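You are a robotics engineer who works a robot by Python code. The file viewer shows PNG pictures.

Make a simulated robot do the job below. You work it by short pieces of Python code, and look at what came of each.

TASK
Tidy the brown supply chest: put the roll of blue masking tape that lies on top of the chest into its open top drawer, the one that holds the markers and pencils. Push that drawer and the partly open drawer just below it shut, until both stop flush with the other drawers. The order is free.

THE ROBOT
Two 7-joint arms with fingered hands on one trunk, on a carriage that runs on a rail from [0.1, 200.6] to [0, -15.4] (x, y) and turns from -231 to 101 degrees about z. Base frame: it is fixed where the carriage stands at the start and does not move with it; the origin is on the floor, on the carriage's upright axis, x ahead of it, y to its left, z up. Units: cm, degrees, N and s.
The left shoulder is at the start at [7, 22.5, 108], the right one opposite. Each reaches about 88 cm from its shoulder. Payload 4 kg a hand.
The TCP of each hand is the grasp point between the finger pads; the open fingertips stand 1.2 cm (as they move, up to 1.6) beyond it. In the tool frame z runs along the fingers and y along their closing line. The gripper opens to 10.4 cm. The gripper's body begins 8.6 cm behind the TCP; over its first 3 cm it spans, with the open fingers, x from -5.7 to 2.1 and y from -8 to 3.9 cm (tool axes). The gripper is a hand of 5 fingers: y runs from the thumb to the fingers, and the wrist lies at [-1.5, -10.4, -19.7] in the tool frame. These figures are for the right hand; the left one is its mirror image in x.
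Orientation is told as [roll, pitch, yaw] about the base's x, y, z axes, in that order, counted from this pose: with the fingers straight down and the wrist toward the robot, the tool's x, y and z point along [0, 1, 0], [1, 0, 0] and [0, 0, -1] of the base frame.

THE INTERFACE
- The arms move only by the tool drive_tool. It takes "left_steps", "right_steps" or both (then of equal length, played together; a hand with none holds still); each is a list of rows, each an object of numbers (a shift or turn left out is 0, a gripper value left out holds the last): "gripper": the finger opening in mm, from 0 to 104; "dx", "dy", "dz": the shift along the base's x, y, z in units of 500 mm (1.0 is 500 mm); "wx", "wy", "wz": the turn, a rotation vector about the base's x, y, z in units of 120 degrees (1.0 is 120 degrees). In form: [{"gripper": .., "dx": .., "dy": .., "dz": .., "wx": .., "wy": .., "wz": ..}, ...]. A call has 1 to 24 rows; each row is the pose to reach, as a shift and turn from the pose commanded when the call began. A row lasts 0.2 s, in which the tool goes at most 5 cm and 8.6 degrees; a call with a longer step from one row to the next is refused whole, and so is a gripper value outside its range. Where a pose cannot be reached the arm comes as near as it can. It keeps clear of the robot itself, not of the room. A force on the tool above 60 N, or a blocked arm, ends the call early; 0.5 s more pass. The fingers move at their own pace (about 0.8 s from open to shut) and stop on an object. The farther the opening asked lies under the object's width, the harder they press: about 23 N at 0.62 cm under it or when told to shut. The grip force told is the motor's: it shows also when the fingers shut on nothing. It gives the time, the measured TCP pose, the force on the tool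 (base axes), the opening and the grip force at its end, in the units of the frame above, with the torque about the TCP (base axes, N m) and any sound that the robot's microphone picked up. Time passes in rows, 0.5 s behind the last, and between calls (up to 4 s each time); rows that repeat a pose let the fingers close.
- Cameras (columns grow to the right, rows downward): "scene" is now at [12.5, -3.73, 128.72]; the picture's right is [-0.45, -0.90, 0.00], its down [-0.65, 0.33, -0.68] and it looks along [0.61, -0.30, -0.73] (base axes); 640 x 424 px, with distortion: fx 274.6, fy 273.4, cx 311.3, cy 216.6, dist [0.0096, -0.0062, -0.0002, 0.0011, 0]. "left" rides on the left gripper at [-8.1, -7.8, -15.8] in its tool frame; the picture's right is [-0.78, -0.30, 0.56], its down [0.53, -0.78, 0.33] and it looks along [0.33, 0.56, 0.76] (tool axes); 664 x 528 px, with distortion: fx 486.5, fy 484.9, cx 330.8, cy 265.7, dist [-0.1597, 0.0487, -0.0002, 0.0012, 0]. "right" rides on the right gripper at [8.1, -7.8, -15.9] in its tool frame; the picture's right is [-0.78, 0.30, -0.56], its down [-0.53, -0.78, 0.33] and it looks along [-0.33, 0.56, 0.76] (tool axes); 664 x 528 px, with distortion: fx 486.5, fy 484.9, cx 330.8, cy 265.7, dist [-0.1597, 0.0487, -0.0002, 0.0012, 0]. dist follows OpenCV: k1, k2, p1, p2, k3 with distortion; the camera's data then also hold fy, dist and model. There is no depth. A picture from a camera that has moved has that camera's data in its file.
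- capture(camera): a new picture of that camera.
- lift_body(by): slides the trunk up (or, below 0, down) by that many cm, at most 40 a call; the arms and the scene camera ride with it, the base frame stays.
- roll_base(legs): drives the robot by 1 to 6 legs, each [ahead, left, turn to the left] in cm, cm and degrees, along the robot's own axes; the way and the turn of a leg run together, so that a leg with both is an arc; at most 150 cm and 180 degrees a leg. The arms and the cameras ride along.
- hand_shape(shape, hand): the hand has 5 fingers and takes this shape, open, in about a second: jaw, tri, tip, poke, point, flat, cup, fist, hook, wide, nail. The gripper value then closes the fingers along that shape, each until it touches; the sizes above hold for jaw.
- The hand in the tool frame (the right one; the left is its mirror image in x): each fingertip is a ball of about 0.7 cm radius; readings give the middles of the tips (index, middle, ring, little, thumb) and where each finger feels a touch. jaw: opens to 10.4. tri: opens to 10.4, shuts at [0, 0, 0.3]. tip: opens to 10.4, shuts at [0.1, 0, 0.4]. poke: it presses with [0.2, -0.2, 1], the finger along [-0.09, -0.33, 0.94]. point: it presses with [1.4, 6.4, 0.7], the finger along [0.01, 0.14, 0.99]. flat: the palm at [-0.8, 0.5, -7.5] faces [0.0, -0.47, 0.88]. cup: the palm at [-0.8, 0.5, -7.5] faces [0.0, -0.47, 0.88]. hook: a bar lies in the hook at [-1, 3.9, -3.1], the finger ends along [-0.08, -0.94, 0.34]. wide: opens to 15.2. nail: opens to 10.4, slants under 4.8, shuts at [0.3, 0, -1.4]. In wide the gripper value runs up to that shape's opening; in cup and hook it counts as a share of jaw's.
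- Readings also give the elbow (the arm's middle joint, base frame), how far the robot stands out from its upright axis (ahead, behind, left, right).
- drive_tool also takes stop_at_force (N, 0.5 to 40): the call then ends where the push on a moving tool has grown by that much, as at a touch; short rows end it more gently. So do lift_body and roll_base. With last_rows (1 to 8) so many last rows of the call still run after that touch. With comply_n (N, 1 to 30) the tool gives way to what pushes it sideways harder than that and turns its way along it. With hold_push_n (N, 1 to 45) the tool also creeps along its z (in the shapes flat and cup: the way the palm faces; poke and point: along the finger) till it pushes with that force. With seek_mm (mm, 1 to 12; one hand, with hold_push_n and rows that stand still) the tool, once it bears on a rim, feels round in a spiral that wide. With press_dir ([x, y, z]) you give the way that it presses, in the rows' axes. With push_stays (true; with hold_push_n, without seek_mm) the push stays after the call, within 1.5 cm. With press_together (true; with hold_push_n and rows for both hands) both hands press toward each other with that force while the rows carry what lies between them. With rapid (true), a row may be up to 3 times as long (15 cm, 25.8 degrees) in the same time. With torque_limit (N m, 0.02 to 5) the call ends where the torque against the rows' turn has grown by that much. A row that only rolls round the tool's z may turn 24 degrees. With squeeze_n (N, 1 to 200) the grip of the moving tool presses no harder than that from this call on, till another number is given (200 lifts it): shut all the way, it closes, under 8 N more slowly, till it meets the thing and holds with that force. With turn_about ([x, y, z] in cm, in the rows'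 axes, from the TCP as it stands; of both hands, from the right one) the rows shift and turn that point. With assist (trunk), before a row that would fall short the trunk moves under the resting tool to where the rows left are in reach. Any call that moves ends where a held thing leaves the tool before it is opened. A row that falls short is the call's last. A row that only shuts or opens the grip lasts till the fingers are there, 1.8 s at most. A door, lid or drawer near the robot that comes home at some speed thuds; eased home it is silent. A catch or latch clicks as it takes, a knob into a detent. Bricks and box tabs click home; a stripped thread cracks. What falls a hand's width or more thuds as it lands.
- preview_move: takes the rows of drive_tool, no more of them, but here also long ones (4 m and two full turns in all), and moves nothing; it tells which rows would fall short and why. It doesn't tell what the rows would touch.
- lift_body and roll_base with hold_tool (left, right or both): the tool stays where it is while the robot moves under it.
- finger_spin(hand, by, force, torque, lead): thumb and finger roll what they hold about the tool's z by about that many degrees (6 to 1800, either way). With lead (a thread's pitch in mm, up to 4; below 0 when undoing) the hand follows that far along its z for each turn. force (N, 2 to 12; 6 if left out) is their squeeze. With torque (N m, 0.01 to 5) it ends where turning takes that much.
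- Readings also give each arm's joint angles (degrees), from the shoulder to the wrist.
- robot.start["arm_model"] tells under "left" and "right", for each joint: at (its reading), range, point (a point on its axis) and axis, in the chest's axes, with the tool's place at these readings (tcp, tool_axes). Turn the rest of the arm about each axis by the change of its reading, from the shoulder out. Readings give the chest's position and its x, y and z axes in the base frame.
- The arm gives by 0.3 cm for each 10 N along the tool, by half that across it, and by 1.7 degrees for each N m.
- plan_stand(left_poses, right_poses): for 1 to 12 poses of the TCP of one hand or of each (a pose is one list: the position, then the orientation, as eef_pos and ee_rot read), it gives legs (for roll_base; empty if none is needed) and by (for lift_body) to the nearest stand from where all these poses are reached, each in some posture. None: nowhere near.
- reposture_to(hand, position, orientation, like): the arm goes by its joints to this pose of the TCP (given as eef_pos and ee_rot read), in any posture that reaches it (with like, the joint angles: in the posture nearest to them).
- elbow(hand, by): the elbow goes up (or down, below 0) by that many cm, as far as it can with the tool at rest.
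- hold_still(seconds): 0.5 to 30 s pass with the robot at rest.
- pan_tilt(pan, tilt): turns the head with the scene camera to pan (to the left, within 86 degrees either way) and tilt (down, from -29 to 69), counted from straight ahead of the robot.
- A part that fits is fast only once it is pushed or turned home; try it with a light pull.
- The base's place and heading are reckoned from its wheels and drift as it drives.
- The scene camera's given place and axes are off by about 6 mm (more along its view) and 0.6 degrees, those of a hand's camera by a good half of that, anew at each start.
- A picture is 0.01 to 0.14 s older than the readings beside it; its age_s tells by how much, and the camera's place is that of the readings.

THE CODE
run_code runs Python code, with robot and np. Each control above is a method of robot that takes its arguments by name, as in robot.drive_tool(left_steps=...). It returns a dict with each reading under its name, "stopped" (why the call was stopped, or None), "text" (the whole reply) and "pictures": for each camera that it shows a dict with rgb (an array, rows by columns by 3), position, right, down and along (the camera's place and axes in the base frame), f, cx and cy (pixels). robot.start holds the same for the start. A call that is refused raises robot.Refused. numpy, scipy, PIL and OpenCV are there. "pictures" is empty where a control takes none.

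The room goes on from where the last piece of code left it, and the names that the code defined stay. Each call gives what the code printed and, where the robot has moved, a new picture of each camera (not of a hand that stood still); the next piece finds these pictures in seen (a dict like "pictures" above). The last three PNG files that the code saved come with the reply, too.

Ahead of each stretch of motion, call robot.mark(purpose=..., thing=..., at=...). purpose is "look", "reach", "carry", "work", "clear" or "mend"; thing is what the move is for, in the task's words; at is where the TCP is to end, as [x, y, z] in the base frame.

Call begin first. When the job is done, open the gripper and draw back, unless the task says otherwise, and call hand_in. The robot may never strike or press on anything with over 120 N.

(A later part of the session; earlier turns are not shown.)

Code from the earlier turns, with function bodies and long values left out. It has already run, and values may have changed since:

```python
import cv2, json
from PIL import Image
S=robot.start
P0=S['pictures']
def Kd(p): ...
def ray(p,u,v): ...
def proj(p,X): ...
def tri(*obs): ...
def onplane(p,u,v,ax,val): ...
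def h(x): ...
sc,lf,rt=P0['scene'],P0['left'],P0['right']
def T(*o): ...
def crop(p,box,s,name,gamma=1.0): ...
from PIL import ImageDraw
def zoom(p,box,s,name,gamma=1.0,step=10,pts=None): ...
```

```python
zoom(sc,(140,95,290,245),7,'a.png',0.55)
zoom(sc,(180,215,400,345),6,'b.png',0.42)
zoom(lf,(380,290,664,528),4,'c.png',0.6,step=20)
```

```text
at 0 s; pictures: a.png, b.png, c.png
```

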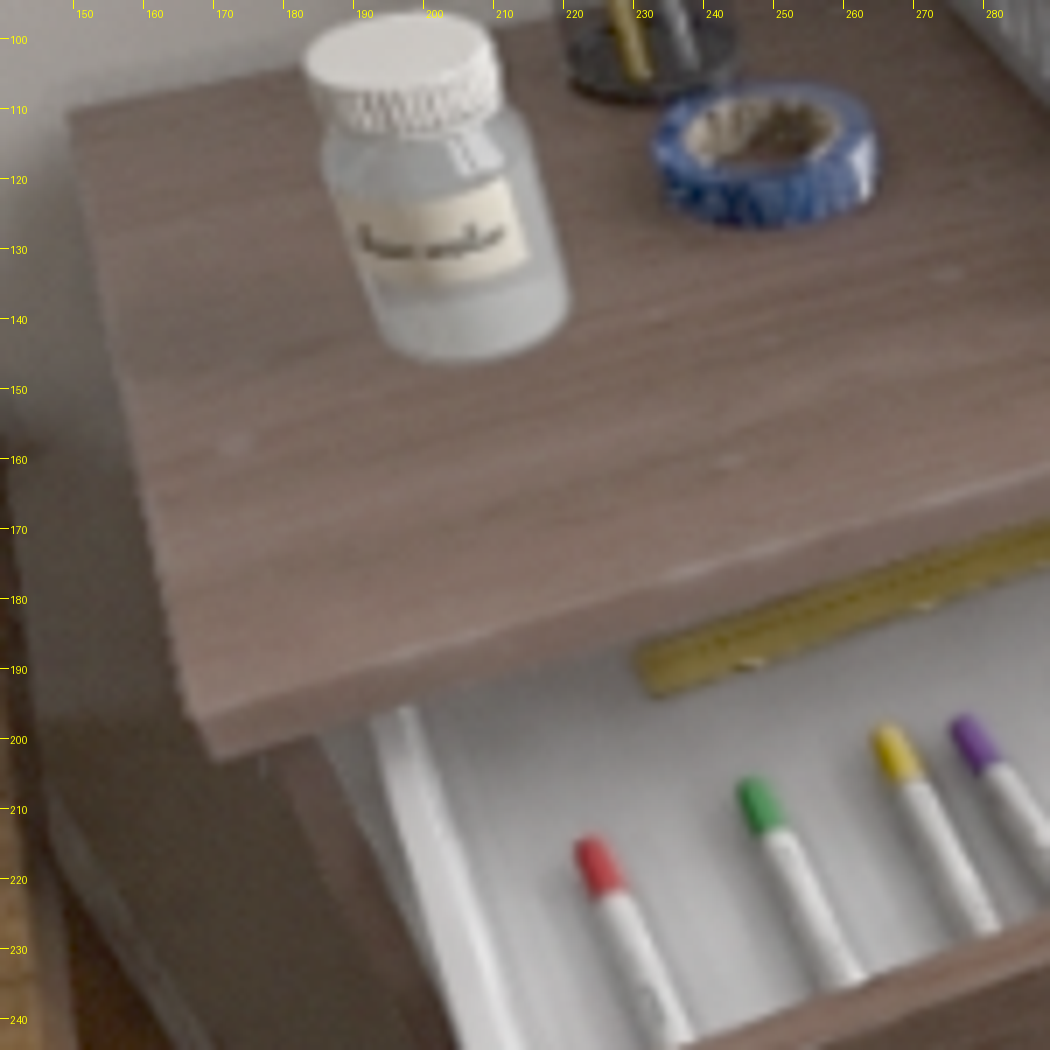

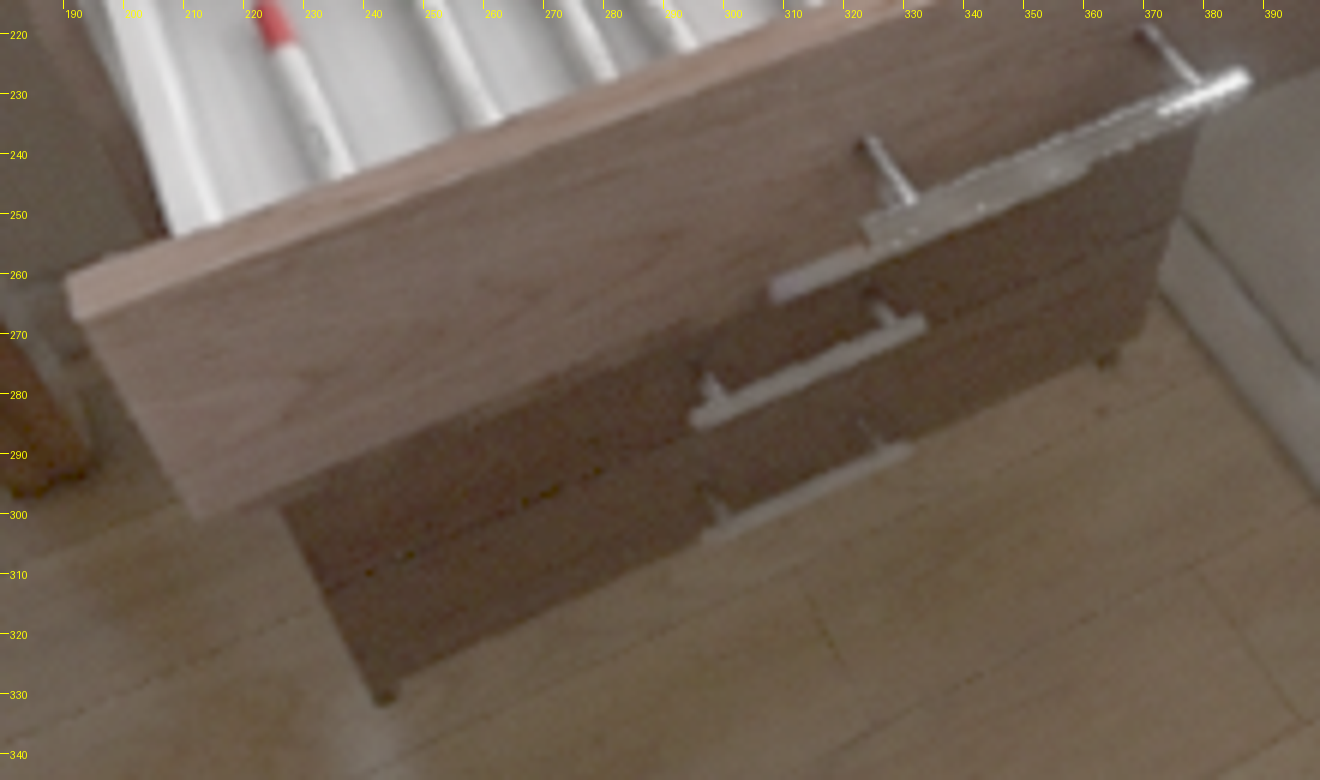

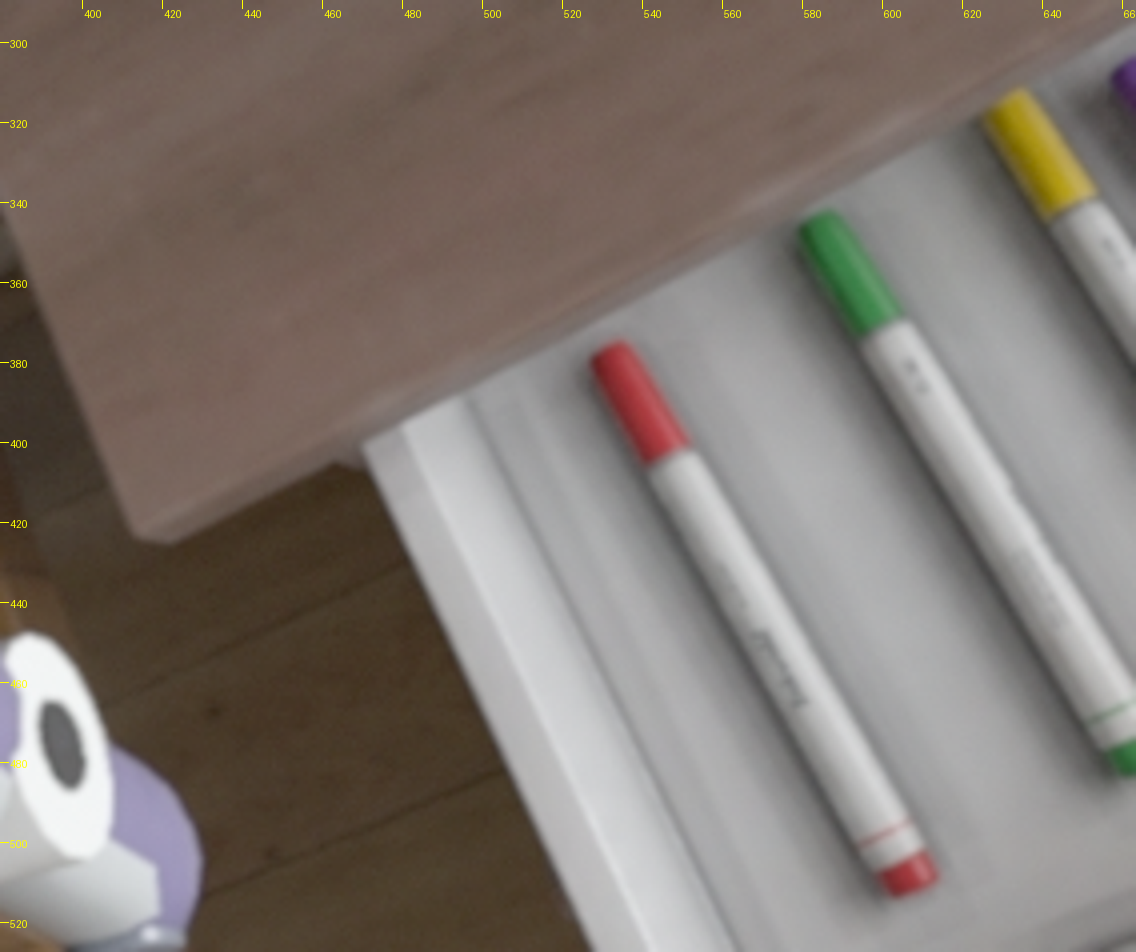

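```python
from scipy.optimize import least_squares
from scipy.spatial.transform import Rotation as Ro
def z2(box,s,x,y): return (box[0]+x/s-0.5, box[1]+y/s-0.5)
A=lambda x,y:z2((140,95),7,x,y); B=lambda x,y:z2((180,215),6,x,y); C=lambda x,y:z2((380,290),4,x,y)
Dz=lambda x,y:z2((330,50),6,x,y); Rb=lambda x,y:z2((0,130),4,x,y); Lt=lambda x,y:z2((390,0),6,x,y); St=lambda x,y:z2((205,60),12,x,y)
H=lambda x,y:(h(x),h(y))
init=dict(X=65,Y=-29,psi=0,zt=89,Wt=33,D=42,tt=2.2,u1=-20,Wd=30,z1t=86,z1b=73,td=1.8,hu=3.3,hl=8,hp=6,zh1=80,u2=-5,zh2=63,z2b=53,u0=1,zh3=40,zh4=16,z34=28,z4b=5,zm=77,
 tx=88,ty=-21,tr=4.6,tri=3.3,th=2.4,cupx=98,cupy=-18,cupr=3.8,cuph=10)
free={'red':[66,-5],'green':[66,-11],'yel':[66,-17],'pur':[66,-19],'ora':[66,-26],'blue':[66,-34],'redp':[66,-39],'blk':[66,-44],'rul':[74,-39],'spot1':[75,-1],'spot2':[80,-25],'trl':[69,-34],'trr':[67,-55]}
for k,v in free.items(): init[k+'x'],init[k+'y']=v
names=list(init)
cams={'s':sc,'l':lf,'r':rt}
def corr(p,d):
    q=dict(p);R=Ro.from_rotvec(np.radians(d[3:])).as_matrix()
    q['position']=p['position']+d[:3]
    for k in('right','down','along'): q[k]=R@p[k]
    return q
def W(m,u,w,z):
    c,s=np.cos(np.radians(m['psi'])),np.sin(np.radians(m['psi']))
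    return np.array([m['X']+c*u-s*w,m['Y']+s*u+c*w,z])
def resid(x,ret=False):
    m=dict(zip(names,x)); d=x[len(names):].reshape(3,6)
    cc={k:corr(cams[k],d[i]) for i,k in enumerate('slr')}
    r=[];lab=[]
    def pt(c,X,uv,sg=0.7,l=''):
        e=(proj(cc[c],X)[0]-np.array(uv))/sg; r.extend(e); lab.extend([l+c]*2)
    def ln(c,X1,X2,uv,sg=0.7,l=''):
        o,rr=ray(cc[c],*uv); n=np.cross(X1-o,X2-o); n/=np.linalg.norm(n); r.append(n@rr*cc[c]['f']/sg); lab.append('ln'+l+c)
    g=lambda k:m[k]
    w=lambda *a:W(m,*a)
    F=lambda k,z:np.array([m[k+'x'],m[k+'y'],z])
    pt('s',w(g('D'),g('Wt'),g('zt')),A(64,110),l='bl'); pt('l',w(g('D'),g('Wt'),g('zt')),H(585,250),l='bl')
    pt('s',w(0,g('Wt'),g('zt')),A(190,718),l='fl'); pt('l',w(0,g('Wt'),g('zt')),C(133,538),l='fl')
    pt('s',w(0,g('Wt'),g('zt')-g('tt')),A(214,762),l='flb'); pt('l',w(0,g('Wt'),g('zt')-g('tt')),C(168,546),l='flb')
    pt('s',w(0,-g('Wt'),g('zt')),Dz(530,447),l='fr'); pt('s',w(0,-g('Wt'),g('zt')-g('tt')),Dz(524,482),l='frb')
    e1,e2=w(0,g('Wt'),g('zt')-g('tt')),w(0,-g('Wt'),g('zt')-g('tt'))
    ln('l',e1,e2,C(1130,30));ln('r',e1,e2,H(385,0));ln('r',e1,e2,H(853,367));ln('s',e1,e2,A(1045,520))
    ln('s',w(g('D'),0,g('zt')),w(g('D'),10,g('zt')),St(800,328))
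    ln('l',w(g('D'),0,g('zt')),w(g('D'),10,g('zt')),Lt(0,283))
    pt('s',w(g('u1'),g('Wd'),g('z1t')),B(76,322),l='d1'); pt('s',w(g('u1')+g('td'),g('Wd'),g('z1t')),B(65,280),l='d1')
    pt('s',w(g('u1'),g('Wd'),g('z1b')),B(197,521),1.0,l='d1')
    pt('s',w(g('u1'),-g('Wd'),g('z1t')),Dz(796,708),l='d1r'); pt('s',w(g('u1')+g('td'),-g('Wd'),g('z1t')),Dz(768,685),l='d1r'); pt('s',w(g('u1'),-g('Wd'),g('z1b')),Dz(684,932),l='d1r')
    e1,e2=w(g('u1')+g('td'),g('Wd'),g('z1t')),w(g('u1')+g('td'),-g('Wd'),g('z1t'))
    ln('r',e1,e2,H(3,100));ln('r',e1,e2,H(815,648))
    e1,e2=w(g('u1'),g('Wd'),g('z1b')),w(g('u1'),-g('Wd'),g('z1b'))
    ln('r',e1,e2,Rb(0,148));ln('r',e1,e2,Rb(1318,948))
    hu,hl,hp=g('hu'),g('hl'),g('hp')
    pt('s',w(g('u1')-hu,hl,g('zh1')),B(868,232),1.2,l='h1');pt('s',w(g('u1')-hu,-hl,g('zh1')),B(1246,76),l='h1')
    pt('r',w(g('u1')-hu,hl,g('zh1')),Rb(73,232),1,l='h1');pt('r',w(g('u1')-hu,-hl,g('zh1')),Rb(772,662),1,l='h1')
    pt('s',w(g('u1'),hp,g('zh1')),B(864,143),l='p1');pt('s',w(g('u1'),-hp,g('zh1')),B(1144,33),l='p1')
    pt('r',w(g('u1'),hp,g('zh1')),Rb(265,162),1,l='p1');pt('r',w(g('u1'),-hp,g('zh1')),Rb(768,485),1,l='p1')
    pt('s',w(g('u2')-hu,hl,g('zh2')),B(774,293),l='h2');pt('s',w(g('u2')-hu,-hl,g('zh2')),B(1086,165),1.5,l='h2')
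    pt('s',w(g('u2'),-g('Wd'),g('z2b')),Dz(490,1027),1,l='d2')
    pt('s',w(g('u0')-hu,hl,g('zh3')),B(694,420),l='h3');pt('s',w(g('u0')-hu,-hl,g('zh3')),B(926,321),l='h3')
    pt('s',w(g('u0')-hu,hl,g('zh4')),B(704,536),l='h4');pt('s',w(g('u0')-hu,-hl,g('zh4')),B(912,448),l='h4')
    pt('r',w(g('u0')-hu,hl,g('zh4')),Rb(267,527),l='h4');pt('r',w(g('u0')-hu,-hl,g('zh4')),Rb(550,690),l='h4')
    pt('r',w(g('u0'),hp,g('zh4')),Rb(341,492),l='p4');pt('r',w(g('u0'),-hp,g('zh4')),Rb(551,620),l='p4')
    pt('r',w(g('u0'),-g('Wd'),g('z4b')),Rb(912,884),l='d4');pt('r',w(g('u0'),-g('Wd'),g('z34')),Rb(1030,826),l='d34')
    pt('s',w(g('u0'),-g('Wd'),g('z4b')),B(1140,335),1.5,l='d4');pt('s',w(g('u0'),g('Wd'),g('z34')),B(326,590),1.2,l='d34')
    ln('s',w(g('u0'),g('Wd'),0),w(g('u0'),g('Wd'),50),B(278,505))
    ln('s',w(g('u0'),-g('Wd'),0),w(g('u0'),-g('Wd'),50),B(1199,130))
    ln('r',w(g('u0'),-g('Wd'),g('z34')),w(g('u0'),g('Wd'),g('z34')),Rb(0,192))
    zm=g('zm')
    pt('s',F('red',zm),A(607,893),l='red');pt('l',F('red',zm),C(670,455),1.2,l='red')
    pt('s',F('green',zm),A(770,830),l='gr');pt('l',F('green',zm),C(882,326),1.2,l='gr');pt('r',F('green',zm),H(132,16),1.2,l='gr')
    pt('s',F('yel',zm),A(906,779),l='ye');pt('l',F('yel',zm),C(1072,208),1.2,l='ye');pt('r',F('yel',zm),H(222,72),1.2,l='ye')
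    pt('s',F('pur',zm),A(989,765),l='pu');pt('r',F('pur',zm),H(264,115),1.2,l='pu')
    pt('s',F('blue',zm-0.5),Dz(50,745)if 0 else H(645,359),1,l='bl');pt('r',F('blue',zm-0.5),H(521,227),1,l='bl')
    pt('s',F('redp',zm-0.5),Dz(50,745),1,l='rp');pt('r',F('redp',zm-0.5),H(596,282),1,l='rp')
    pt('s',F('blk',zm-0.5),Dz(146,714),1,l='bk');pt('r',F('blk',zm-0.5),H(666,335),1,l='bk')
    pt('s',F('spot1',g('zt')),A(235,442),l='sp');pt('l',F('spot1',g('zt')),H(775,562),1.2,l='sp')
    pt('s',F('spot2',g('zt')),A(945,272),l='sp');pt('l',F('spot2',g('zt')),H(1262,261),1.2,l='sp')
    def circ(c,cx,cy,z,rad,uvs,sg=0.7):
        for uv in uvs:
            o,rr=ray(cc[c],*uv); t=(z-o[2])/rr[2]; X=o+t*rr
            r.append((np.hypot(X[0]-cx,X[1]-cy)-rad)/0.12); lab.append('circ'+c)
    zt=g('zt')
    circ('l',g('tx'),g('ty'),zt+g('th'),g('tr'),[Lt(*a) for a in [(560,500),(600,392),(700,297),(800,250),(900,233),(1000,252),(1070,315),(620,635),(760,668),(900,638),(1030,545)]])
    circ('l',g('tx'),g('ty'),zt+g('th'),g('tri'),[Lt(*a) for a in [(626,490),(690,365),(790,305),(880,290),(980,318),(1022,400),(990,495),(900,575),(780,607),(680,585)]])
    circ('l',g('tx'),g('ty'),zt,g('tr'),[Lt(*a) for a in [(700,718),(800,737),(900,720),(1000,672),(1080,595)]])
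    circ('s',g('tx'),g('ty'),zt+g('th'),g('tr'),[St(*a) for a in [(338,672),(430,580),(560,560),(680,580),(724,640)]])
    circ('s',g('tx'),g('ty'),zt,g('tr'),[St(*a) for a in [(400,785),(530,810),(660,788)]])
    circ('l',g('cupx'),g('cupy'),zt+0.3,g('cupr'),[Lt(*a) for a in [(250,290),(300,362),(400,378),(520,340),(620,250),(655,160),(600,70)]])
    circ('s',g('cupx'),g('cupy'),zt+g('cuph'),g('cupr'),[St(*a) for a in [(100,175),(200,108),(330,102),(430,140),(250,235)]])
    r.append((m['z4b']-5)/3); lab.append('z4b'); r.append((m['u0']-1)/2); lab.append('u0')
    r.append((m['z1t']+m['z1b']-2*m['zh1'])/4); lab.append('mid')
    pr=np.array([[.45]*3+[.4]*3,[.25]*3+[.25]*3,[.25]*3+[.25]*3])
    r.extend((d/pr).ravel()); lab.extend(['cam']*18)
    r.extend((x[:len(names)]-x0[:len(names)])/50); lab.extend(['reg']*len(names))
    if ret: return m,d,cc,np.array(r),lab
    return np.array(r)
x0=np.r_[[init[k] for k in names],np.zeros(18)].astype(float)
sol=least_squares(resid,x0,loss='soft_l1')
M,dcam,CC,rr_,lab=resid(sol.x,True)
cov=np.linalg.inv(sol.jac.T@sol.jac); sd=np.sqrt(np.diag(cov))
for k,s in zip(names,sd):
    if s<10: print(k,round(M[k],2),'+-',round(s,2),end='; ')
print();print(dcam.round(2)); print([(l,round(v,1)) for l,v in zip(lab,rr_) if abs(v)>1.8])
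```

```text
X 65.35 +- 0.36; Y -29.52 +- 0.26; psi 0.11 +- 0.25; zt 87.95 +- 0.46; Wt 34.61 +- 0.35; D 44.52 +- 0.57; tt 1.86 +- 0.13; u1 -19.0 +- 0.25; Wd 33.21 +- 0.35; z1t 85.74 +- 0.48; z1b 72.57 +- 0.62; td 1.78 +- 0.12; hu 3.73 +- 0.09; hl 8.32 +- 0.1; hp 6.34 +- 0.09; zh1 79.11 +- 0.54; u2 -11.15 +- 0.41; zh2 64.62 +- 0.85; z2b 57.64 +- 0.94; u0 0.95 +- 0.31; zh3 33.36 +- 1.08; zh4 16.1 +- 1.24; z34 25.05 +- 1.15; z4b 8.2 +- 1.33; zm 76.19 +- 0.56; tx 90.13 +- 0.6; ty -21.38 +- 0.31; tr 4.56 +- 0.07; tri 3.33 +- 0.06; th 1.94 +- 0.09; cupx 102.37 +- 0.76; cupy -19.79 +- 0.36; cupr 4.21 +- 0.08; cuph 9.35 +- 0.12; redx 63.81 +- 0.39; redy -4.95 +- 0.31; greenx 64.2 +- 0.38; greeny -11.25 +- 0.27; yelx 64.57 +- 0.38; yely -16.65 +- 0.25; purx 63.85 +- 0.42; pury -19.8 +- 0.27; bluex 68.98 +- 0.46; bluey -34.83 +- 0.31; redpx 69.09 +- 0.47; redpy -40.49 +- 0.35; blkx 69.08 +- 0.47; blky -46.1 +- 0.39; spot1x 79.74 +- 0.51; spot1y 1.83 +- 0.36; spot2x 79.1 +- 0.49; spot2y -25.2 +- 0.31; 
[[ 0.28  0.05 -0.47  0.25  0.25  0.14]
 [ 0.06  0.07 -0.09  0.05 -0.15  0.24]
 [-0.16 -0.08  0.23 -0.06  0.01 -0.33]]
[('circs', np.float64(2.0)), ('circs', np.float64(2.8)), ('circs', np.float64(3.2))]
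at 0 s; pictures: none, as the robot has not moved
```

```python
s_=CC['s'];r_=CC['r'];l_=CC['l']
zf=M['zm']-0.7
print('floor/right wall line',onplane(s_,*Dz(240,572),2,zf),onplane(s_,*Dz(488,781),2,zf), onplane(r_,*H(757,608),2,zf),onplane(r_,*H(832,355),2,zf))
print('black pencil',onplane(r_,*H(666,335),2,zf+.3),onplane(r_,*H(588,490),2,zf+.3))
print('left wall floor', onplane(l_,*C(465,400),2,zf),onplane(l_,*C(740,945),2,zf))
print('red marker ends',onplane(l_,*C(608,345),2,zf+.7),onplane(l_,*C(912,888),2,zf+.7))
print('side wall top (y=-60)',onplane(s_,*Dz(400,548),1,-60),onplane(s_,*Dz(625,735),1,-60))
print('tray',onplane(s_,*H(638,277),2,M['zt']),onplane(s_,*St(815,390),2,M['zt']),onplane(s_,*H(783,238),2,M['zt']))
print('tray top',onplane(s_,*H(638,237),1,-35),onplane(s_,*St(797,165),1,-35))
print('jar lid',tri((s_,*H(394,205)),(l_,*H(812,290))))
print('sill',tri((s_,*Dz(378,93)),(r_,*H(1168,212))), tri((s_,*Dz(360,146)),(r_,*H(1135,232))))
print('wall base',onplane(s_,*B(1160,290),2,0),onplane(s_,*H(905,725),2,0))
print('table',onplane(s_,*H(333,835),2,75),onplane(s_,*H(274,305),2,75), 'leg',onplane(s_,*H(375,595),2,0))
print('pencil tips in cup',onplane(s_,*H(430,90),0,104),onplane(s_,*H(443,86),0,104))
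for pose in ([90.1,-21.4,89.6,0,0,-25],[86.2,-21.4,89.6,0,0,0]):
    print(robot.plan_stand(right_poses=[pose,pose[:2]+[98]+pose[3:],[58.5,-53,77.1,0,0,0]]))
```

```text
floor/right wall line [ 78.17 -58.33  75.49] [ 57.   -58.57  75.49] [ 55.51 -58.36  75.49] [ 78.31 -58.57  75.49]
black pencil [ 69.   -46.06  75.79] [ 55.52 -45.53  75.79]
left wall floor [67.69 -0.7  75.49] [52.46 -0.88 75.49]
red marker ends [67.05 -4.96 76.19] [52.23 -5.28 76.19]
side wall top (y=-60) [ 68.11 -60.    82.14] [ 51.75 -60.    81.51]
tray [ 71.6  -34.95  87.95] [105.22 -34.3   87.95] [ 71.52 -59.23  87.95]
tray top [ 71.92 -35.    93.58] [106.85 -35.    93.42]
jar lid (array([84.13, -7.97, 98.28]), [0.09, 0.09])
sill (array([ 83.27, -65.97,  98.31]), [0.04, 0.04]) (array([ 84.95, -66.95,  95.15]), [0.09, 0.09])
wall base [ 73.24 -71.04   0.  ] [ 16.93 -72.16   0.  ]
table [28.51 14.15 75.  ] [110.11  14.21  75.  ] leg [97.61 23.91  0.  ]
pencil tips in cup [104.   -18.41 104.51] [104.   -20.31 104.78]
{'stopped': None, 'text': 'legs: [[0.0, -7.54, 0.0], [0.0, 0.0, 60.0]]\nby: 0.0', 'legs': [[0.0, -7.54, 0.0], [0.0, 0.0, 60.0]], 'by': 0.0, 'pictures': {}}
{'stopped': None, 'text': 'legs: [[-0.01, -15.0, 0.0], [0.0, 0.0, 60.0]]\nby: 0.0', 'legs': [[-0.01, -15.0, 0.0], [0.0, 0.0, 60.0]], 'by': 0.0, 'pictures': {}}
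at 0 s; pictures: scene
```

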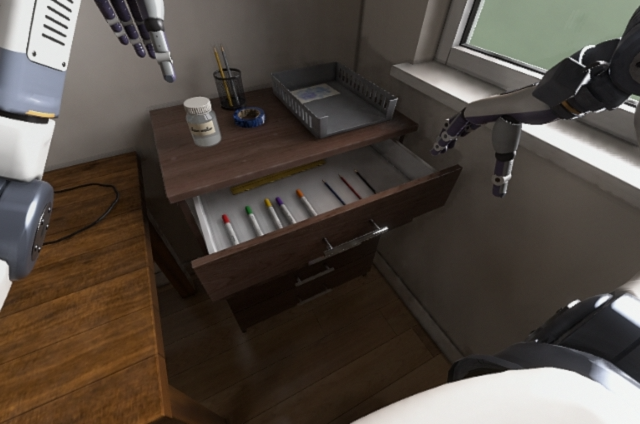

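```python
robot.mark(purpose="look",thing="the desk left of the chest, over which the left arm will swing",at=[62.4,-3.4,114.3])
r=robot.pan_tilt(pan=25,tilt=28)
print(r['text'])
p=robot.capture(camera='scene')['pictures']['scene']
zoom(p,(0,0,640,424),2,'a.png',0.7,step=50)
print({k:v for k,v in p.items() if k!='rgb'})
Pdesk=p
```

```text
time_s: 1.6
left_eef_pos: [62.37, -3.44, 114.32]
left_ee_rot: [-0.1, 0.1, 0.0]
left_ft_force: [1.3, -0.2, 0.5]
left_moment: [0.02, -0.02, -0.02]
left_width: 10.36
left_grasp_force: 0.1
left_shape: jaw
left_fingertips: [[-0.66, 5.84, 0.38], [1.06, 5.91, 0.39], [2.82, 6.03, 0.03], [4.31, 5.72, -1.93], [-0.09, -5.89, 0.17]]
left_joint angles: [91.3, -8.4, -35.0, 66.5, 26.0, -115.1, 39.7]
left_elbow: [40.1, 16.53, 110.17]
right_eef_pos: [33.21, -39.94, 102.03]
right_ee_rot: [0.1, 0.0, 0.0]
right_ft_force: [0.1, -0.8, -0.1]
right_moment: [0.02, 0.01, -0.01]
right_width: 10.35
right_grasp_force: 0.1
right_shape: jaw
right_fingertips: [[0.65, 5.84, 0.32], [-1.11, 5.84, 0.38], [-2.73, 5.84, -0.02], [-4.33, 5.72, -1.95], [-0.04, -5.83, 0.22]]
right_joint angles: [-6.6, 69.2, 56.7, 136.4, 87.5, -108.4, 29.9]
right_elbow: [6.97, -54.75, 97.69]
trunk travel left (down, up): [-57.5, 36.5]
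robot x, y, heading: [0.1, 0.08, -0.1]
stands out: [70.0, 22.8, 222.6, 62.2]
chest position: [-0.04, -0.12, 108.05]
chest axes: [[1.0, 0.0, 0.0], [0.0, 1.0, 0.0], [0.0, 0.0, 1.0]]
head pan, tilt: [24.9, 27.9]
{'position': array([ 13.74,   4.06, 131.72]), 'right': array([ 0.4211, -0.907 ,  0.    ]), 'down': array([-0.4246, -0.1971, -0.8837]), 'along': array([ 0.8015,  0.3721, -0.4681]), 'f': 274.6, 'cx': 311.3, 'cy': 216.6, 'fy': 273.4, 'dist': array([ 0.0096, -0.0062, -0.0002,  0.0011,  0.    ]), 'model': 'radial', 'age_s': 0.033}
at 2 s; pictures: scene, a.png
```

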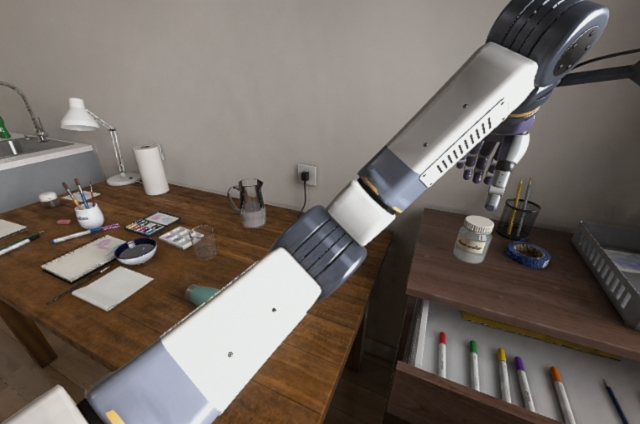

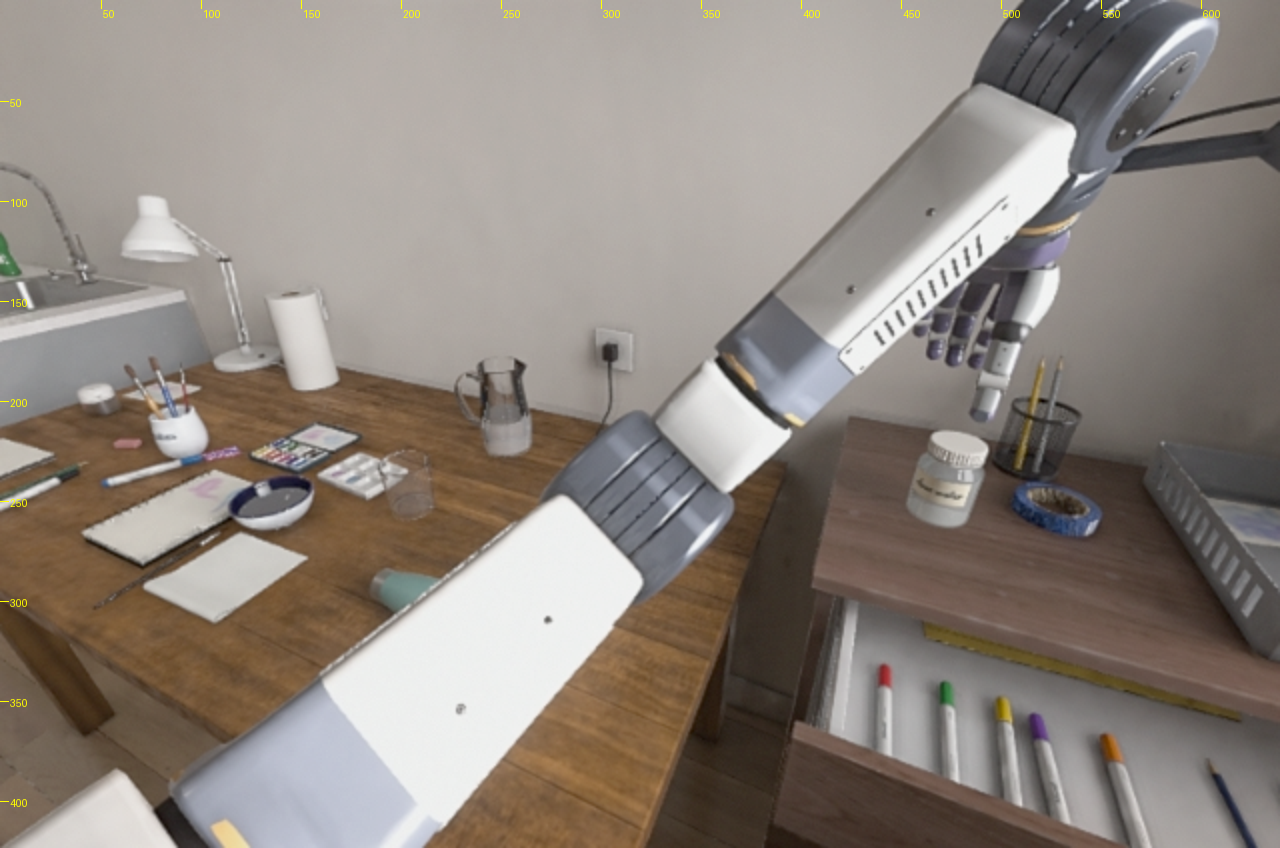

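```python
AM=S['arm_model']['right']
R0=np.array([[0,1,0],[1,0,0],[0,0,-1.]]).T
def Rt(rpy): return Ro.from_euler('xyz',rpy,degrees=True).as_matrix()@R0
def fk(q,AM=AM):
    R=np.eye(3);t=np.zeros(3);pts=[]
    for i in range(7):
        a=np.array(AM['axis'][i]);a=a/np.linalg.norm(a);p=np.array(AM['point'][i])
        pts.append(R@p+t)
        Ri=Ro.from_rotvec(a*np.radians(q[i]-AM['at'][i])).as_matrix()
        t=R@(p-Ri@p)+t;R=R@Ri
    return R@np.array(AM['tcp'])+t, R@np.array(AM['tool_axes']).T, np.array(pts)
rng=np.array(AM['range'])
def ik(pos,R,th,by=0,bz=108,q0=None,elb=None):
    Rb_=Ro.from_euler('z',th,degrees=True).as_matrix();c=np.array([0,by,bz])
    q0=np.array(AM['at'] if q0 is None else q0,float)
    def f(q):
        p,Rr,pts=fk(q);e=[*(Rb_@p+c-pos),*(30*Ro.from_matrix((Rb_@Rr)@R.T).as_rotvec()),*(0.0015*(q-q0))]
        if elb is not None: e.append(0.02*((Rb_@pts[3]+c)[2]-elb))
        return e
    s=least_squares(f,np.clip(q0,rng[:,0]+1.1,rng[:,1]-1.1),bounds=(rng[:,0]+1,rng[:,1]-1))
    p,Rr,pts=fk(s.x)
    return s.x,np.linalg.norm(f(s.x)[:6]),(pts@Rb_.T+c)
np.set_printoptions(precision=2,suppress=True,linewidth=160)
for th in (25,30,35,40):
    print('th',th);q=None
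    for pos,rpy in [([60,-30,103],[0,0,-5]),([85,-22,100],[0,0,-20]),([90.1,-21.4,89.6],[0,0,-20]),([80,-25,97],[0,0,-20]),([57,-52,94],[0,0,10]),([58.5,-52,77.1],[0,0,10]),([43,-44,80],[0,-50,0]),([66,-44,80],[0,-50,0]),([52,-44,66],[0,-50,0]),([66,-44,66],[0,-50,0])]:
        q,e,pts=ik(np.array(pos),Rt(rpy),th,q0=q)
        print(pos,rpy,q.round(0),round(e,2),'elbow',pts[3].round(0),'wrist',pts[5].round(0))
```

```text
th 25
[60, -30, 103] [0, 0, -5] [ -12.   80.   48.  115.   68. -100.   40.] 0.0 elbow [ 30. -48. 104.] wrist [ 49. -31. 123.]
[85, -22, 100] [0, 0, -20] [-61. 129.  57.  57.  82. -67.  51.] 0.0 elbow [ 45. -32. 118.] wrist [ 75. -20. 120.]
[90.1, -21.4, 89.6] [0, 0, -20] [-65. 146.  13.  44. 126. -39.  44.] 1.16 elbow [ 48. -23. 118.] wrist [ 78. -19. 109.]
[80, -25, 97] [0, 0, -20] [-36. 144.  -4.  75. 119. -36.  54.] 0.0 elbow [ 41. -28. 129.] wrist [ 70. -23. 117.]
[57, -52, 94] [0, 0, 10] [ 42. 127. -68.  90. 137. -39. -32.] 0.0 elbow [ 17. -48. 123.] wrist [ 47. -55. 114.]
[58.5, -52, 77.1] [0, 0, 10] [ 48. 111. -89.  85. 141. -21. -42.] 0.0 elbow [ 23. -50. 115.] wrist [ 48. -55.  97.]
[43, -44, 80] [0, -50, 0] [  76.  136. -142.  119.   84.   56.  -13.] 0.0 elbow [  5. -49. 112.] wrist [ 21. -45.  85.]
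[66, -44, 80] [0, -50, 0] [  88.  108. -132.   98.  110.   44.  -20.] 0.0 elbow [ 22. -51. 107.] wrist [ 44. -45.  85.]
[52, -44, 66] [0, -50, 0] [  50.   81. -144.   92.  122.   95.   -4.] 0.0 elbow [ 33. -46. 103.] wrist [ 30. -45.  71.]
[66, -44, 66] [0, -50, 0] [  59.   76. -140.   76.  125.   75.   -0.] 0.0 elbow [ 36. -44. 102.] wrist [ 44. -45.  71.]
th 30
[60, -30, 103] [0, 0, -5] [ -12.   72.   57.  116.   63. -109.   34.] 0.0 elbow [ 33. -45.  99.] wrist [ 49. -31. 123.]
[85, -22, 100] [0, 0, -20] [-59. 119.  60.  62.  76. -70.  52.] 0.0 elbow [ 46. -33. 117.] wrist [ 75. -20. 120.]
[90.1, -21.4, 89.6] [0, 0, -20] [-65. 135.  25.  45. 110. -45.  47.] 0.0 elbow [ 49. -25. 117.] wrist [ 80. -19. 109.]
[80, -25, 97] [0, 0, -20] [-28. 127.   4.  79.  96. -49.  61.] 0.0 elbow [ 41. -34. 125.] wrist [ 70. -23. 117.]
[57, -52, 94] [0, 0, 10] [ 58. 130. -76.  90. 127. -45. -28.] 0.0 elbow [ 16. -48. 119.] wrist [ 47. -55. 114.]
[58.5, -52, 77.1] [0, 0, 10] [  68.  118. -103.   85.  130.  -26.  -38.] 0.0 elbow [ 21. -49. 113.] wrist [ 48. -55.  97.]
[43, -44, 80] [0, -50, 0] [  79.  146. -143.  117.   77.   53.   -8.] 0.0 elbow [  4. -47. 111.] wrist [ 21. -45.  85.]
[66, -44, 80] [0, -50, 0] [  93.  117. -134.   98.  105.   40.  -18.] 0.0 elbow [ 20. -50. 106.] wrist [ 44. -45.  85.]
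[52, -44, 66] [0, -50, 0] [  43.   80. -146.   91.  127.  101.    1.] 0.0 elbow [ 37. -43. 102.] wrist [ 30. -45.  71.]
[66, -44, 66] [0, -50, 0] [  54.   79. -141.   76.  128.   79.    4.] 0.0 elbow [ 39. -42. 102.] wrist [ 44. -45.  71.]
th 35
[60, -30, 103] [0, 0, -5] [ -20.   67.   71.  117.   60. -114.   30.] 0.0 elbow [ 34. -43.  97.] wrist [ 49. -31. 123.]
[85, -22, 100] [0, 0, -20] [-58. 110.  65.  66.  69. -75.  51.] 0.0 elbow [ 46. -33. 114.] wrist [ 75. -20. 120.]
[90.1, -21.4, 89.6] [0, 0, -20] [-65. 121.  43.  51.  88. -52.  51.] 0.0 elbow [ 49. -28. 115.] wrist [ 80. -19. 109.]
[80, -25, 97] [0, 0, -20] [-43.  98.  51.  82.  65. -76.  55.] 0.0 elbow [ 42. -39. 112.] wrist [ 70. -23. 117.]
[57, -52, 94] [0, 0, 10] [-51.  52.  98.  89.  75. -92. -21.] 0.0 elbow [ 22. -46.  96.] wrist [ 47. -55. 114.]
[58.5, -52, 77.1] [0, 0, 10] [-40.  42.  76.  84.  70. -74. -31.] 0.0 elbow [ 20. -43.  89.] wrist [ 48. -55.  97.]
[43, -44, 80] [0, -50, 0] [-18.  -9. 104. 115.  98. -66. -67.] 0.0 elbow [  8. -18.  76.] wrist [ 21. -45.  85.]
[66, -44, 80] [0, -50, 0] [ -2.  13.  84.  98.  72. -52. -61.] 0.0 elbow [ 24. -23.  75.] wrist [ 44. -45.  85.]
[52, -44, 66] [0, -50, 0] [ -5.  -2.  99.  89.  93. -64. -91.] 0.0 elbow [ 16. -17.  74.] wrist [ 30. -45.  71.]
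[66, -44, 66] [0, -50, 0] [  5.  11.  90.  75.  85. -55. -93.] 0.0 elbow [ 26. -20.  75.] wrist [ 44. -45.  71.]
th 40
[60, -30, 103] [0, 0, -5] [ -34.   63.   88.  118.   62. -114.   28.] 0.0 elbow [ 34. -42.  97.] wrist [ 49. -31. 123.]
[85, -22, 100] [0, 0, -20] [-61. 101.  75.  69.  62. -80.  48.] 0.0 elbow [ 47. -33. 112.] wrist [ 75. -20. 120.]
[90.1, -21.4, 89.6] [0, 0, -20] [-65. 110.  53.  55.  76. -58.  51.] 0.0 elbow [ 49. -29. 112.] wrist [ 80. -19. 109.]
[80, -25, 97] [0, 0, -20] [-52.  89.  68.  84.  59. -82.  51.] 0.0 elbow [ 43. -38. 108.] wrist [ 70. -23. 117.]
[57, -52, 94] [0, 0, 10] [-55.  47. 104.  87.  76. -93. -24.] 0.0 elbow [ 23. -44.  96.] wrist [ 47. -55. 114.]
[58.5, -52, 77.1] [0, 0, 10] [-43.  38.  84.  82.  70. -76. -34.] 0.0 elbow [ 21. -41.  89.] wrist [ 48. -55.  97.]
[43, -44, 80] [0, -50, 0] [-16.  -9. 113. 112.  98. -70. -68.] 0.0 elbow [ 10. -17.  76.] wrist [ 21. -45.  85.]
[66, -44, 80] [0, -50, 0] [ -3.  14.  92.  96.  74. -55. -63.] 0.0 elbow [ 25. -22.  76.] wrist [ 44. -45.  85.]
[52, -44, 66] [0, -50, 0] [ -5.  -1. 107.  87.  93. -67. -92.] 0.0 elbow [ 18. -16.  74.] wrist [ 30. -45.  71.]
[66, -44, 66] [0, -50, 0] [  3.  12.  98.  73.  85. -57. -94.] 0.0 elbow [ 27. -19.  75.] wrist [ 44. -45.  71.]
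at 2 s; pictures: none, as the robot has not moved
```

```python
robot.mark(purpose="reach",thing="roll of blue masking tape",at=[50.1,-13.7,102.0])
r=robot.roll_base(legs=[[0,0,35]])
print(r['stopped'])
r=robot.pan_tilt(pan=-58,tilt=44)
print(r['text'])
last=r
```

```text
None
time_s: 5.8
left_eef_pos: [52.95, 33.04, 114.3]
left_ee_rot: [0.0, 0.1, 35.1]
left_ft_force: [-0.9, 0.0, 0.1]
left_moment: [0.0, 0.0, 0.03]
left_width: 10.36
left_grasp_force: 0.0
left_shape: jaw
left_fingertips: [[-0.66, 5.84, 0.38], [1.06, 5.91, 0.39], [2.82, 6.03, 0.03], [4.31, 5.72, -1.93], [-0.09, -5.89, 0.17]]
left_joint angles: [91.3, -8.4, -35.0, 66.5, 26.0, -115.1, 39.7]
left_elbow: [23.6, 37.08, 110.61]
right_eef_pos: [50.18, -13.63, 102.11]
right_ee_rot: [-0.1, 0.1, 35.1]
right_ft_force: [0.2, 0.0, -0.2]
right_moment: [0.03, -0.01, -0.01]
right_width: 10.35
right_grasp_force: 0.1
right_shape: jaw
right_fingertips: [[0.65, 5.84, 0.32], [-1.11, 5.84, 0.38], [-2.73, 5.84, -0.02], [-4.33, 5.72, -1.95], [-0.04, -5.83, 0.22]]
right_joint angles: [-6.6, 69.2, 56.7, 136.4, 87.5, -108.4, 29.9]
right_elbow: [37.13, -41.08, 97.17]
trunk travel left (down, up): [-57.5, 36.5]
robot x, y, heading: [-0.01, 0.13, 35.1]
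stands out: [138.2, 31.8, 189.4, 62.2]
chest position: [-0.04, -0.12, 108.05]
chest axes: [[0.8186, 0.5744, 0.0], [-0.5744, 0.8186, 0.0], [0.0, 0.0, 1.0]]
head pan, tilt: [-57.9, 43.9]
at 6 s; pictures: scene, right, left
```

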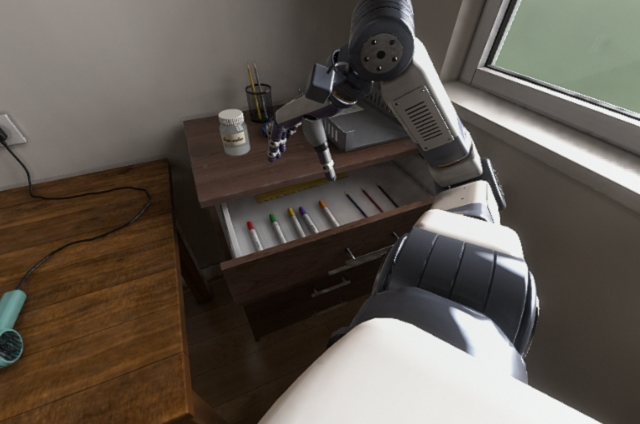

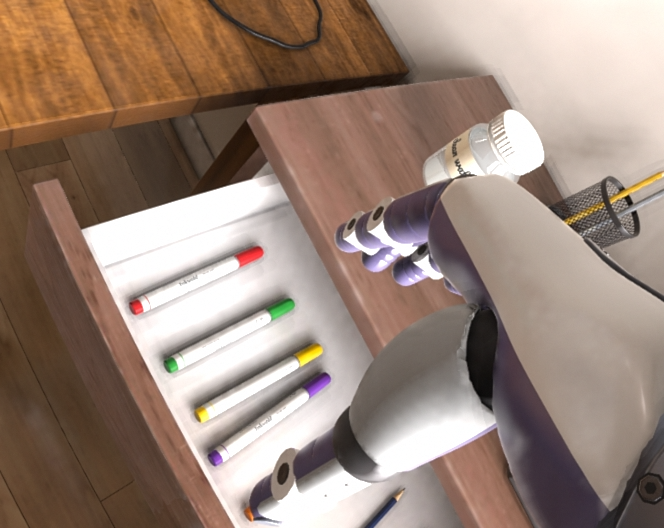

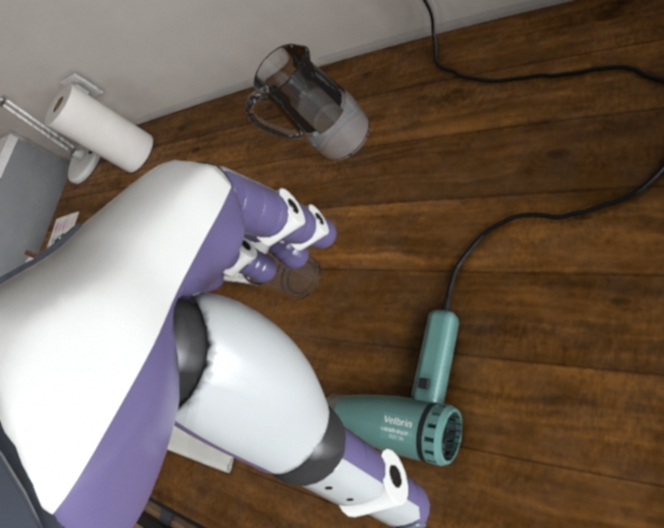

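```python
P1={k:v for k,v in seen.items()}
from scipy.interpolate import CubicSpline, PchipInterpolator
from scipy.spatial.transform import Slerp
def cur(r): return np.array(r['right_eef_pos'],float), Ro.from_euler('xyz',r['right_ee_rot'],degrees=True)
def mkrows(p0,r0,way,step=3.2,astep=6.0,grip=None,n=None,ease=True):
    """way: list of (pos, rpy); smooth path through them"""
    Ps=np.array([p0]+[np.array(w[0],float) for w in way]);Rs=[r0]+[Ro.from_euler('xyz',w[1],degrees=True) for w in way]
    V=np.array([(R*r0.inv()).as_rotvec() for R in Rs])
    d=[max(np.linalg.norm(Ps[i+1]-Ps[i])/step,np.degrees((Rs[i+1]*Rs[i].inv()).magnitude())/astep,1e-3) for i in range(len(way))]
    s=np.r_[0,np.cumsum(d)]
    f=PchipInterpolator(s,np.c_[Ps,V])
    if n is None: n=int(np.ceil(s[-1]))+(2 if ease else 0)
    v=np.ones(n)
    if ease and n>=5: v[0]=.45;v[1]=.85;v[-1]=.35;v[-2]=.7
    t=np.cumsum(v)/v.sum()*s[-1]
    rows=[]
    for i,x in enumerate(f(t)):
        dp=(x[:3]-p0)/50;w=np.degrees(x[3:])/120
        row=dict(dx=dp[0],dy=dp[1],dz=dp[2],wx=w[0],wy=w[1],wz=w[2]);row={k:float(round(a,5)) for k,a in row.items()}
        if grip is not None: row['gripper']=float(grip(i/(n-1)) if callable(grip) else grip)
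        rows.append(row)
    return rows
def camat(pos,rpy):
    R=Rt(rpy);q=dict(rt)
    q['position']=np.array(pos)+R@np.array([8.1,-7.8,-15.9])
    Rr=Rt(S['right_ee_rot']).T
    for k in('right','down','along'): q[k]=R@(Rr@rt[k])
    return q
ring=np.array([[90.1+4.56*np.cos(a),-21.4+4.56*np.sin(a),89.9] for a in np.linspace(0,2*np.pi,24)])
I=Image.fromarray(P1['right']['rgb']).resize((1328,1056));D=ImageDraw.Draw(I)
for pos,col in [([88.5,-21,98],'red'),([90,-21.5,96],'lime'),([87,-22,100],'yellow'),([90,-21.5,89.6],'cyan')]:
    D.line([tuple(2*a) for a in proj(camat(pos,[0,0,-30]),ring)],fill=col,width=3)
I.save('a.png')
p0,r0=cur(last)
rows=mkrows(p0,r0,[([72,-20,101.5],[0,0,-5]),([88.5,-21.5,97.5],[0,0,-30])])
print(len(rows));print(robot.preview_move(right_steps=rows)['text'])
```

```text
15
every row is in reach
right fingertips at the last pose, as now bent (base frame): [[93.7, -23.9, 97.3], [93.0, -25.5, 97.1], [92.1, -26.9, 97.5], [91.2, -28.1, 99.4], [83.3, -18.6, 97.3]]
at 6 s; pictures: scene, a.png
```

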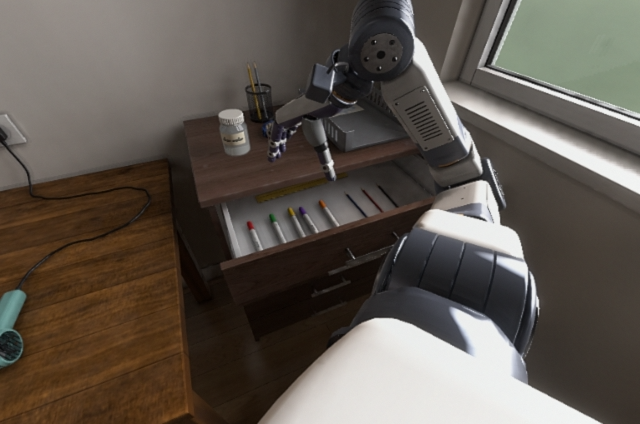

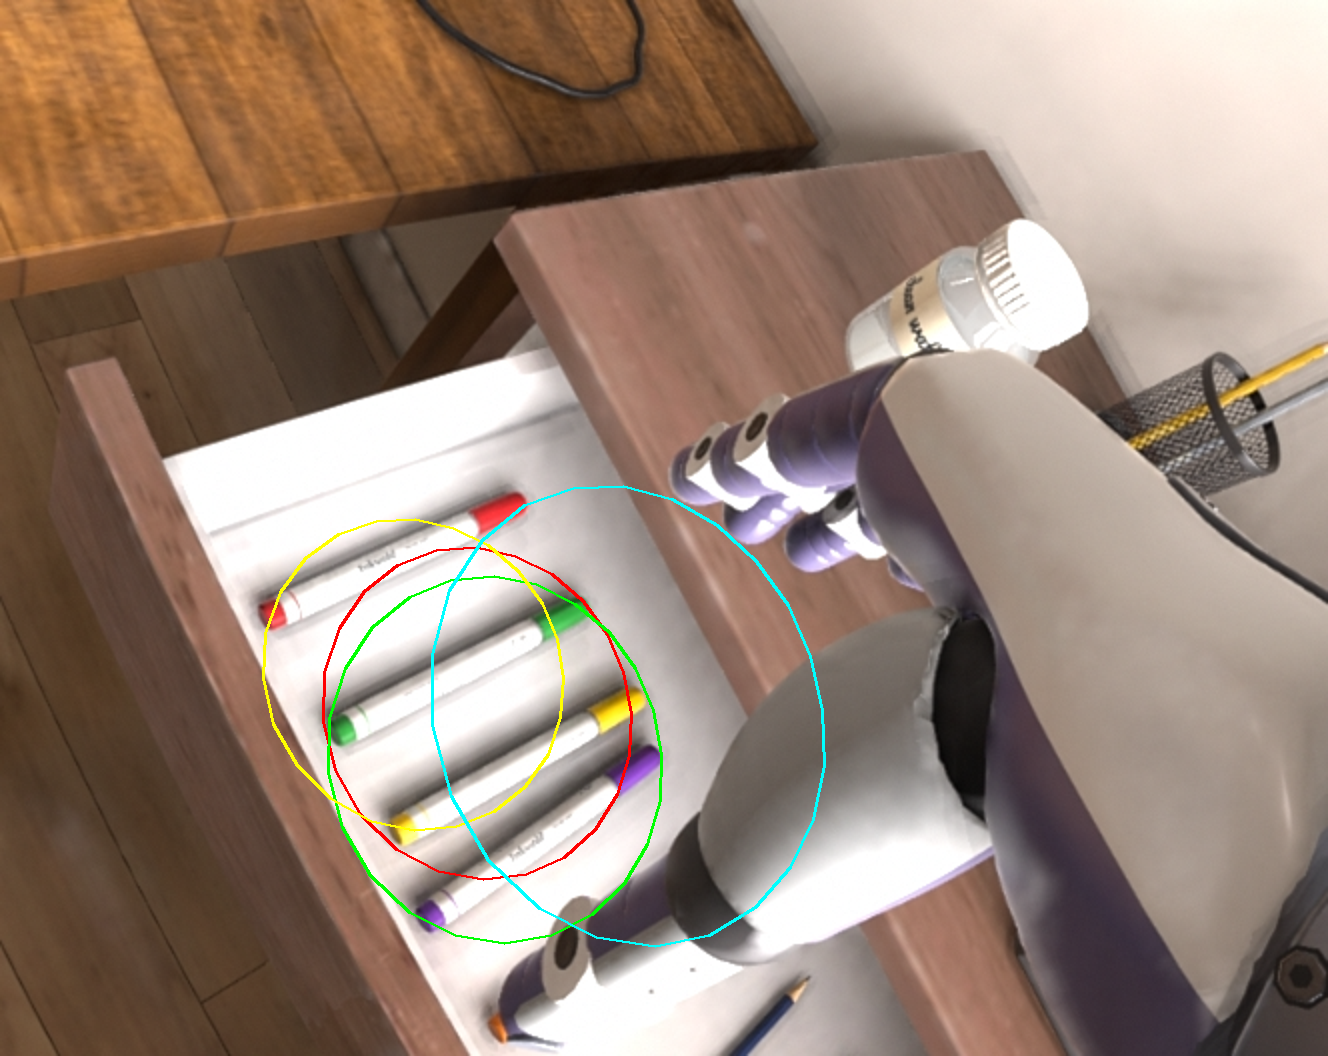

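```python
robot.mark(purpose="reach",thing="roll of blue masking tape",at=[90.0,-21.4,89.7])
rows=mkrows(p0,r0,[([72,-20,101.3],[0,0,-5]),([88.7,-21.5,96.5],[0,0,-30])])
last=robot.drive_tool(right_steps=rows)
print(last['text'])
```

```text
time_s: 9.3
left_eef_pos: [52.94, 33.03, 114.31]
left_ee_rot: [0.0, 0.0, 35.1]
left_ft_force: [-0.1, 0.1, -0.5]
left_moment: [-0.02, 0.03, 0.0]
left_width: 10.36
left_grasp_force: 0.0
left_shape: jaw
left_fingertips: [[-0.66, 5.84, 0.38], [1.06, 5.91, 0.39], [2.82, 6.03, 0.03], [4.31, 5.72, -1.93], [-0.09, -5.89, 0.17]]
left_joint angles: [91.6, -8.4, -34.9, 66.1, 26.0, -115.1, 39.6]
left_elbow: [23.81, 36.52, 110.53]
right_eef_pos: [88.47, -21.61, 96.49]
right_ee_rot: [-0.1, -0.1, -30.0]
right_ft_force: [0.5, 0.2, 0.2]
right_moment: [0.0, 0.0, 0.02]
right_width: 10.37
right_grasp_force: 0.1
right_shape: jaw
right_fingertips: [[0.65, 5.84, 0.32], [-1.11, 5.84, 0.38], [-2.73, 5.84, -0.02], [-4.33, 5.72, -1.95], [-0.04, -5.83, 0.22]]
right_joint angles: [-53.8, 123.0, 37.3, 53.4, 85.9, -63.9, 60.0]
right_elbow: [48.44, -27.85, 118.16]
right joints allow a turn about the tool's z of: [30.0, -70.0]
trunk travel left (down, up): [-57.5, 36.5]
robot x, y, heading: [-0.01, 0.13, 35.1]
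stands out: [138.2, 31.8, 189.4, 76.5]
chest position: [0.03, -0.07, 107.78]
chest axes: [[0.8186, 0.5744, 0.0001], [-0.5744, 0.8186, 0.0], [-0.0001, -0.0001, 1.0]]
head pan, tilt: [-57.9, 43.9]
at 9 s; pictures: scene, right
```

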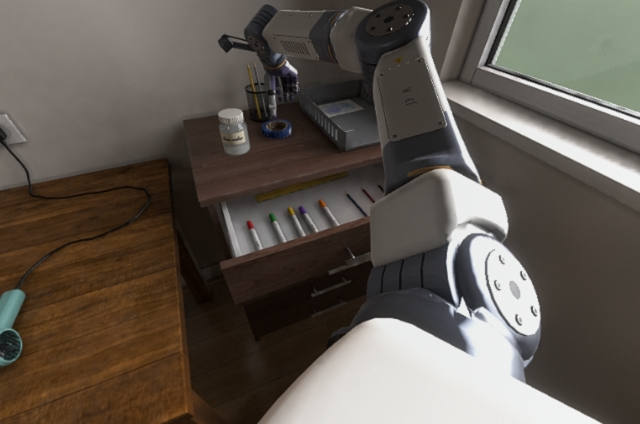

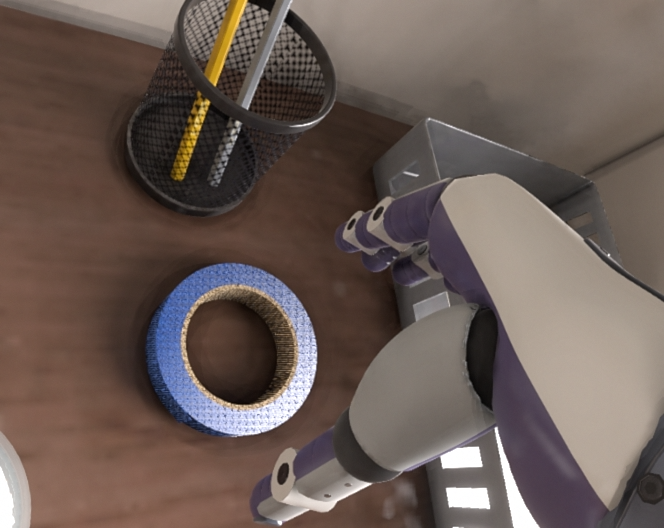

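```python
P2={k:v for k,v in seen.items()}
zoom(P2['right'],(130,245,340,455),5,'a.png',1.0)
zoom(P1['right'],(20,60,350,480),3,'b.png',1.0,step=20)
zoom(P2['scene'],(170,50,330,210),6,'c.png',0.6)
print({k:v for k,v in P2['right'].items() if k!='rgb'})
```

```text
{'position': array([ 85.7 , -10.36, 112.44]), 'right': array([-0.13, -0.82,  0.56]), 'down': array([-0.94, -0.08, -0.33]), 'along': array([ 0.32, -0.57, -0.76]), 'f': 486.5, 'cx': 330.8, 'cy': 265.7, 'fy': 484.9, 'dist': array([-0.16,  0.05, -0.  ,  0.  ,  0.  ]), 'model': 'radial', 'age_s': 0.046}
at 9 s; pictures: a.png, b.png, c.png
```

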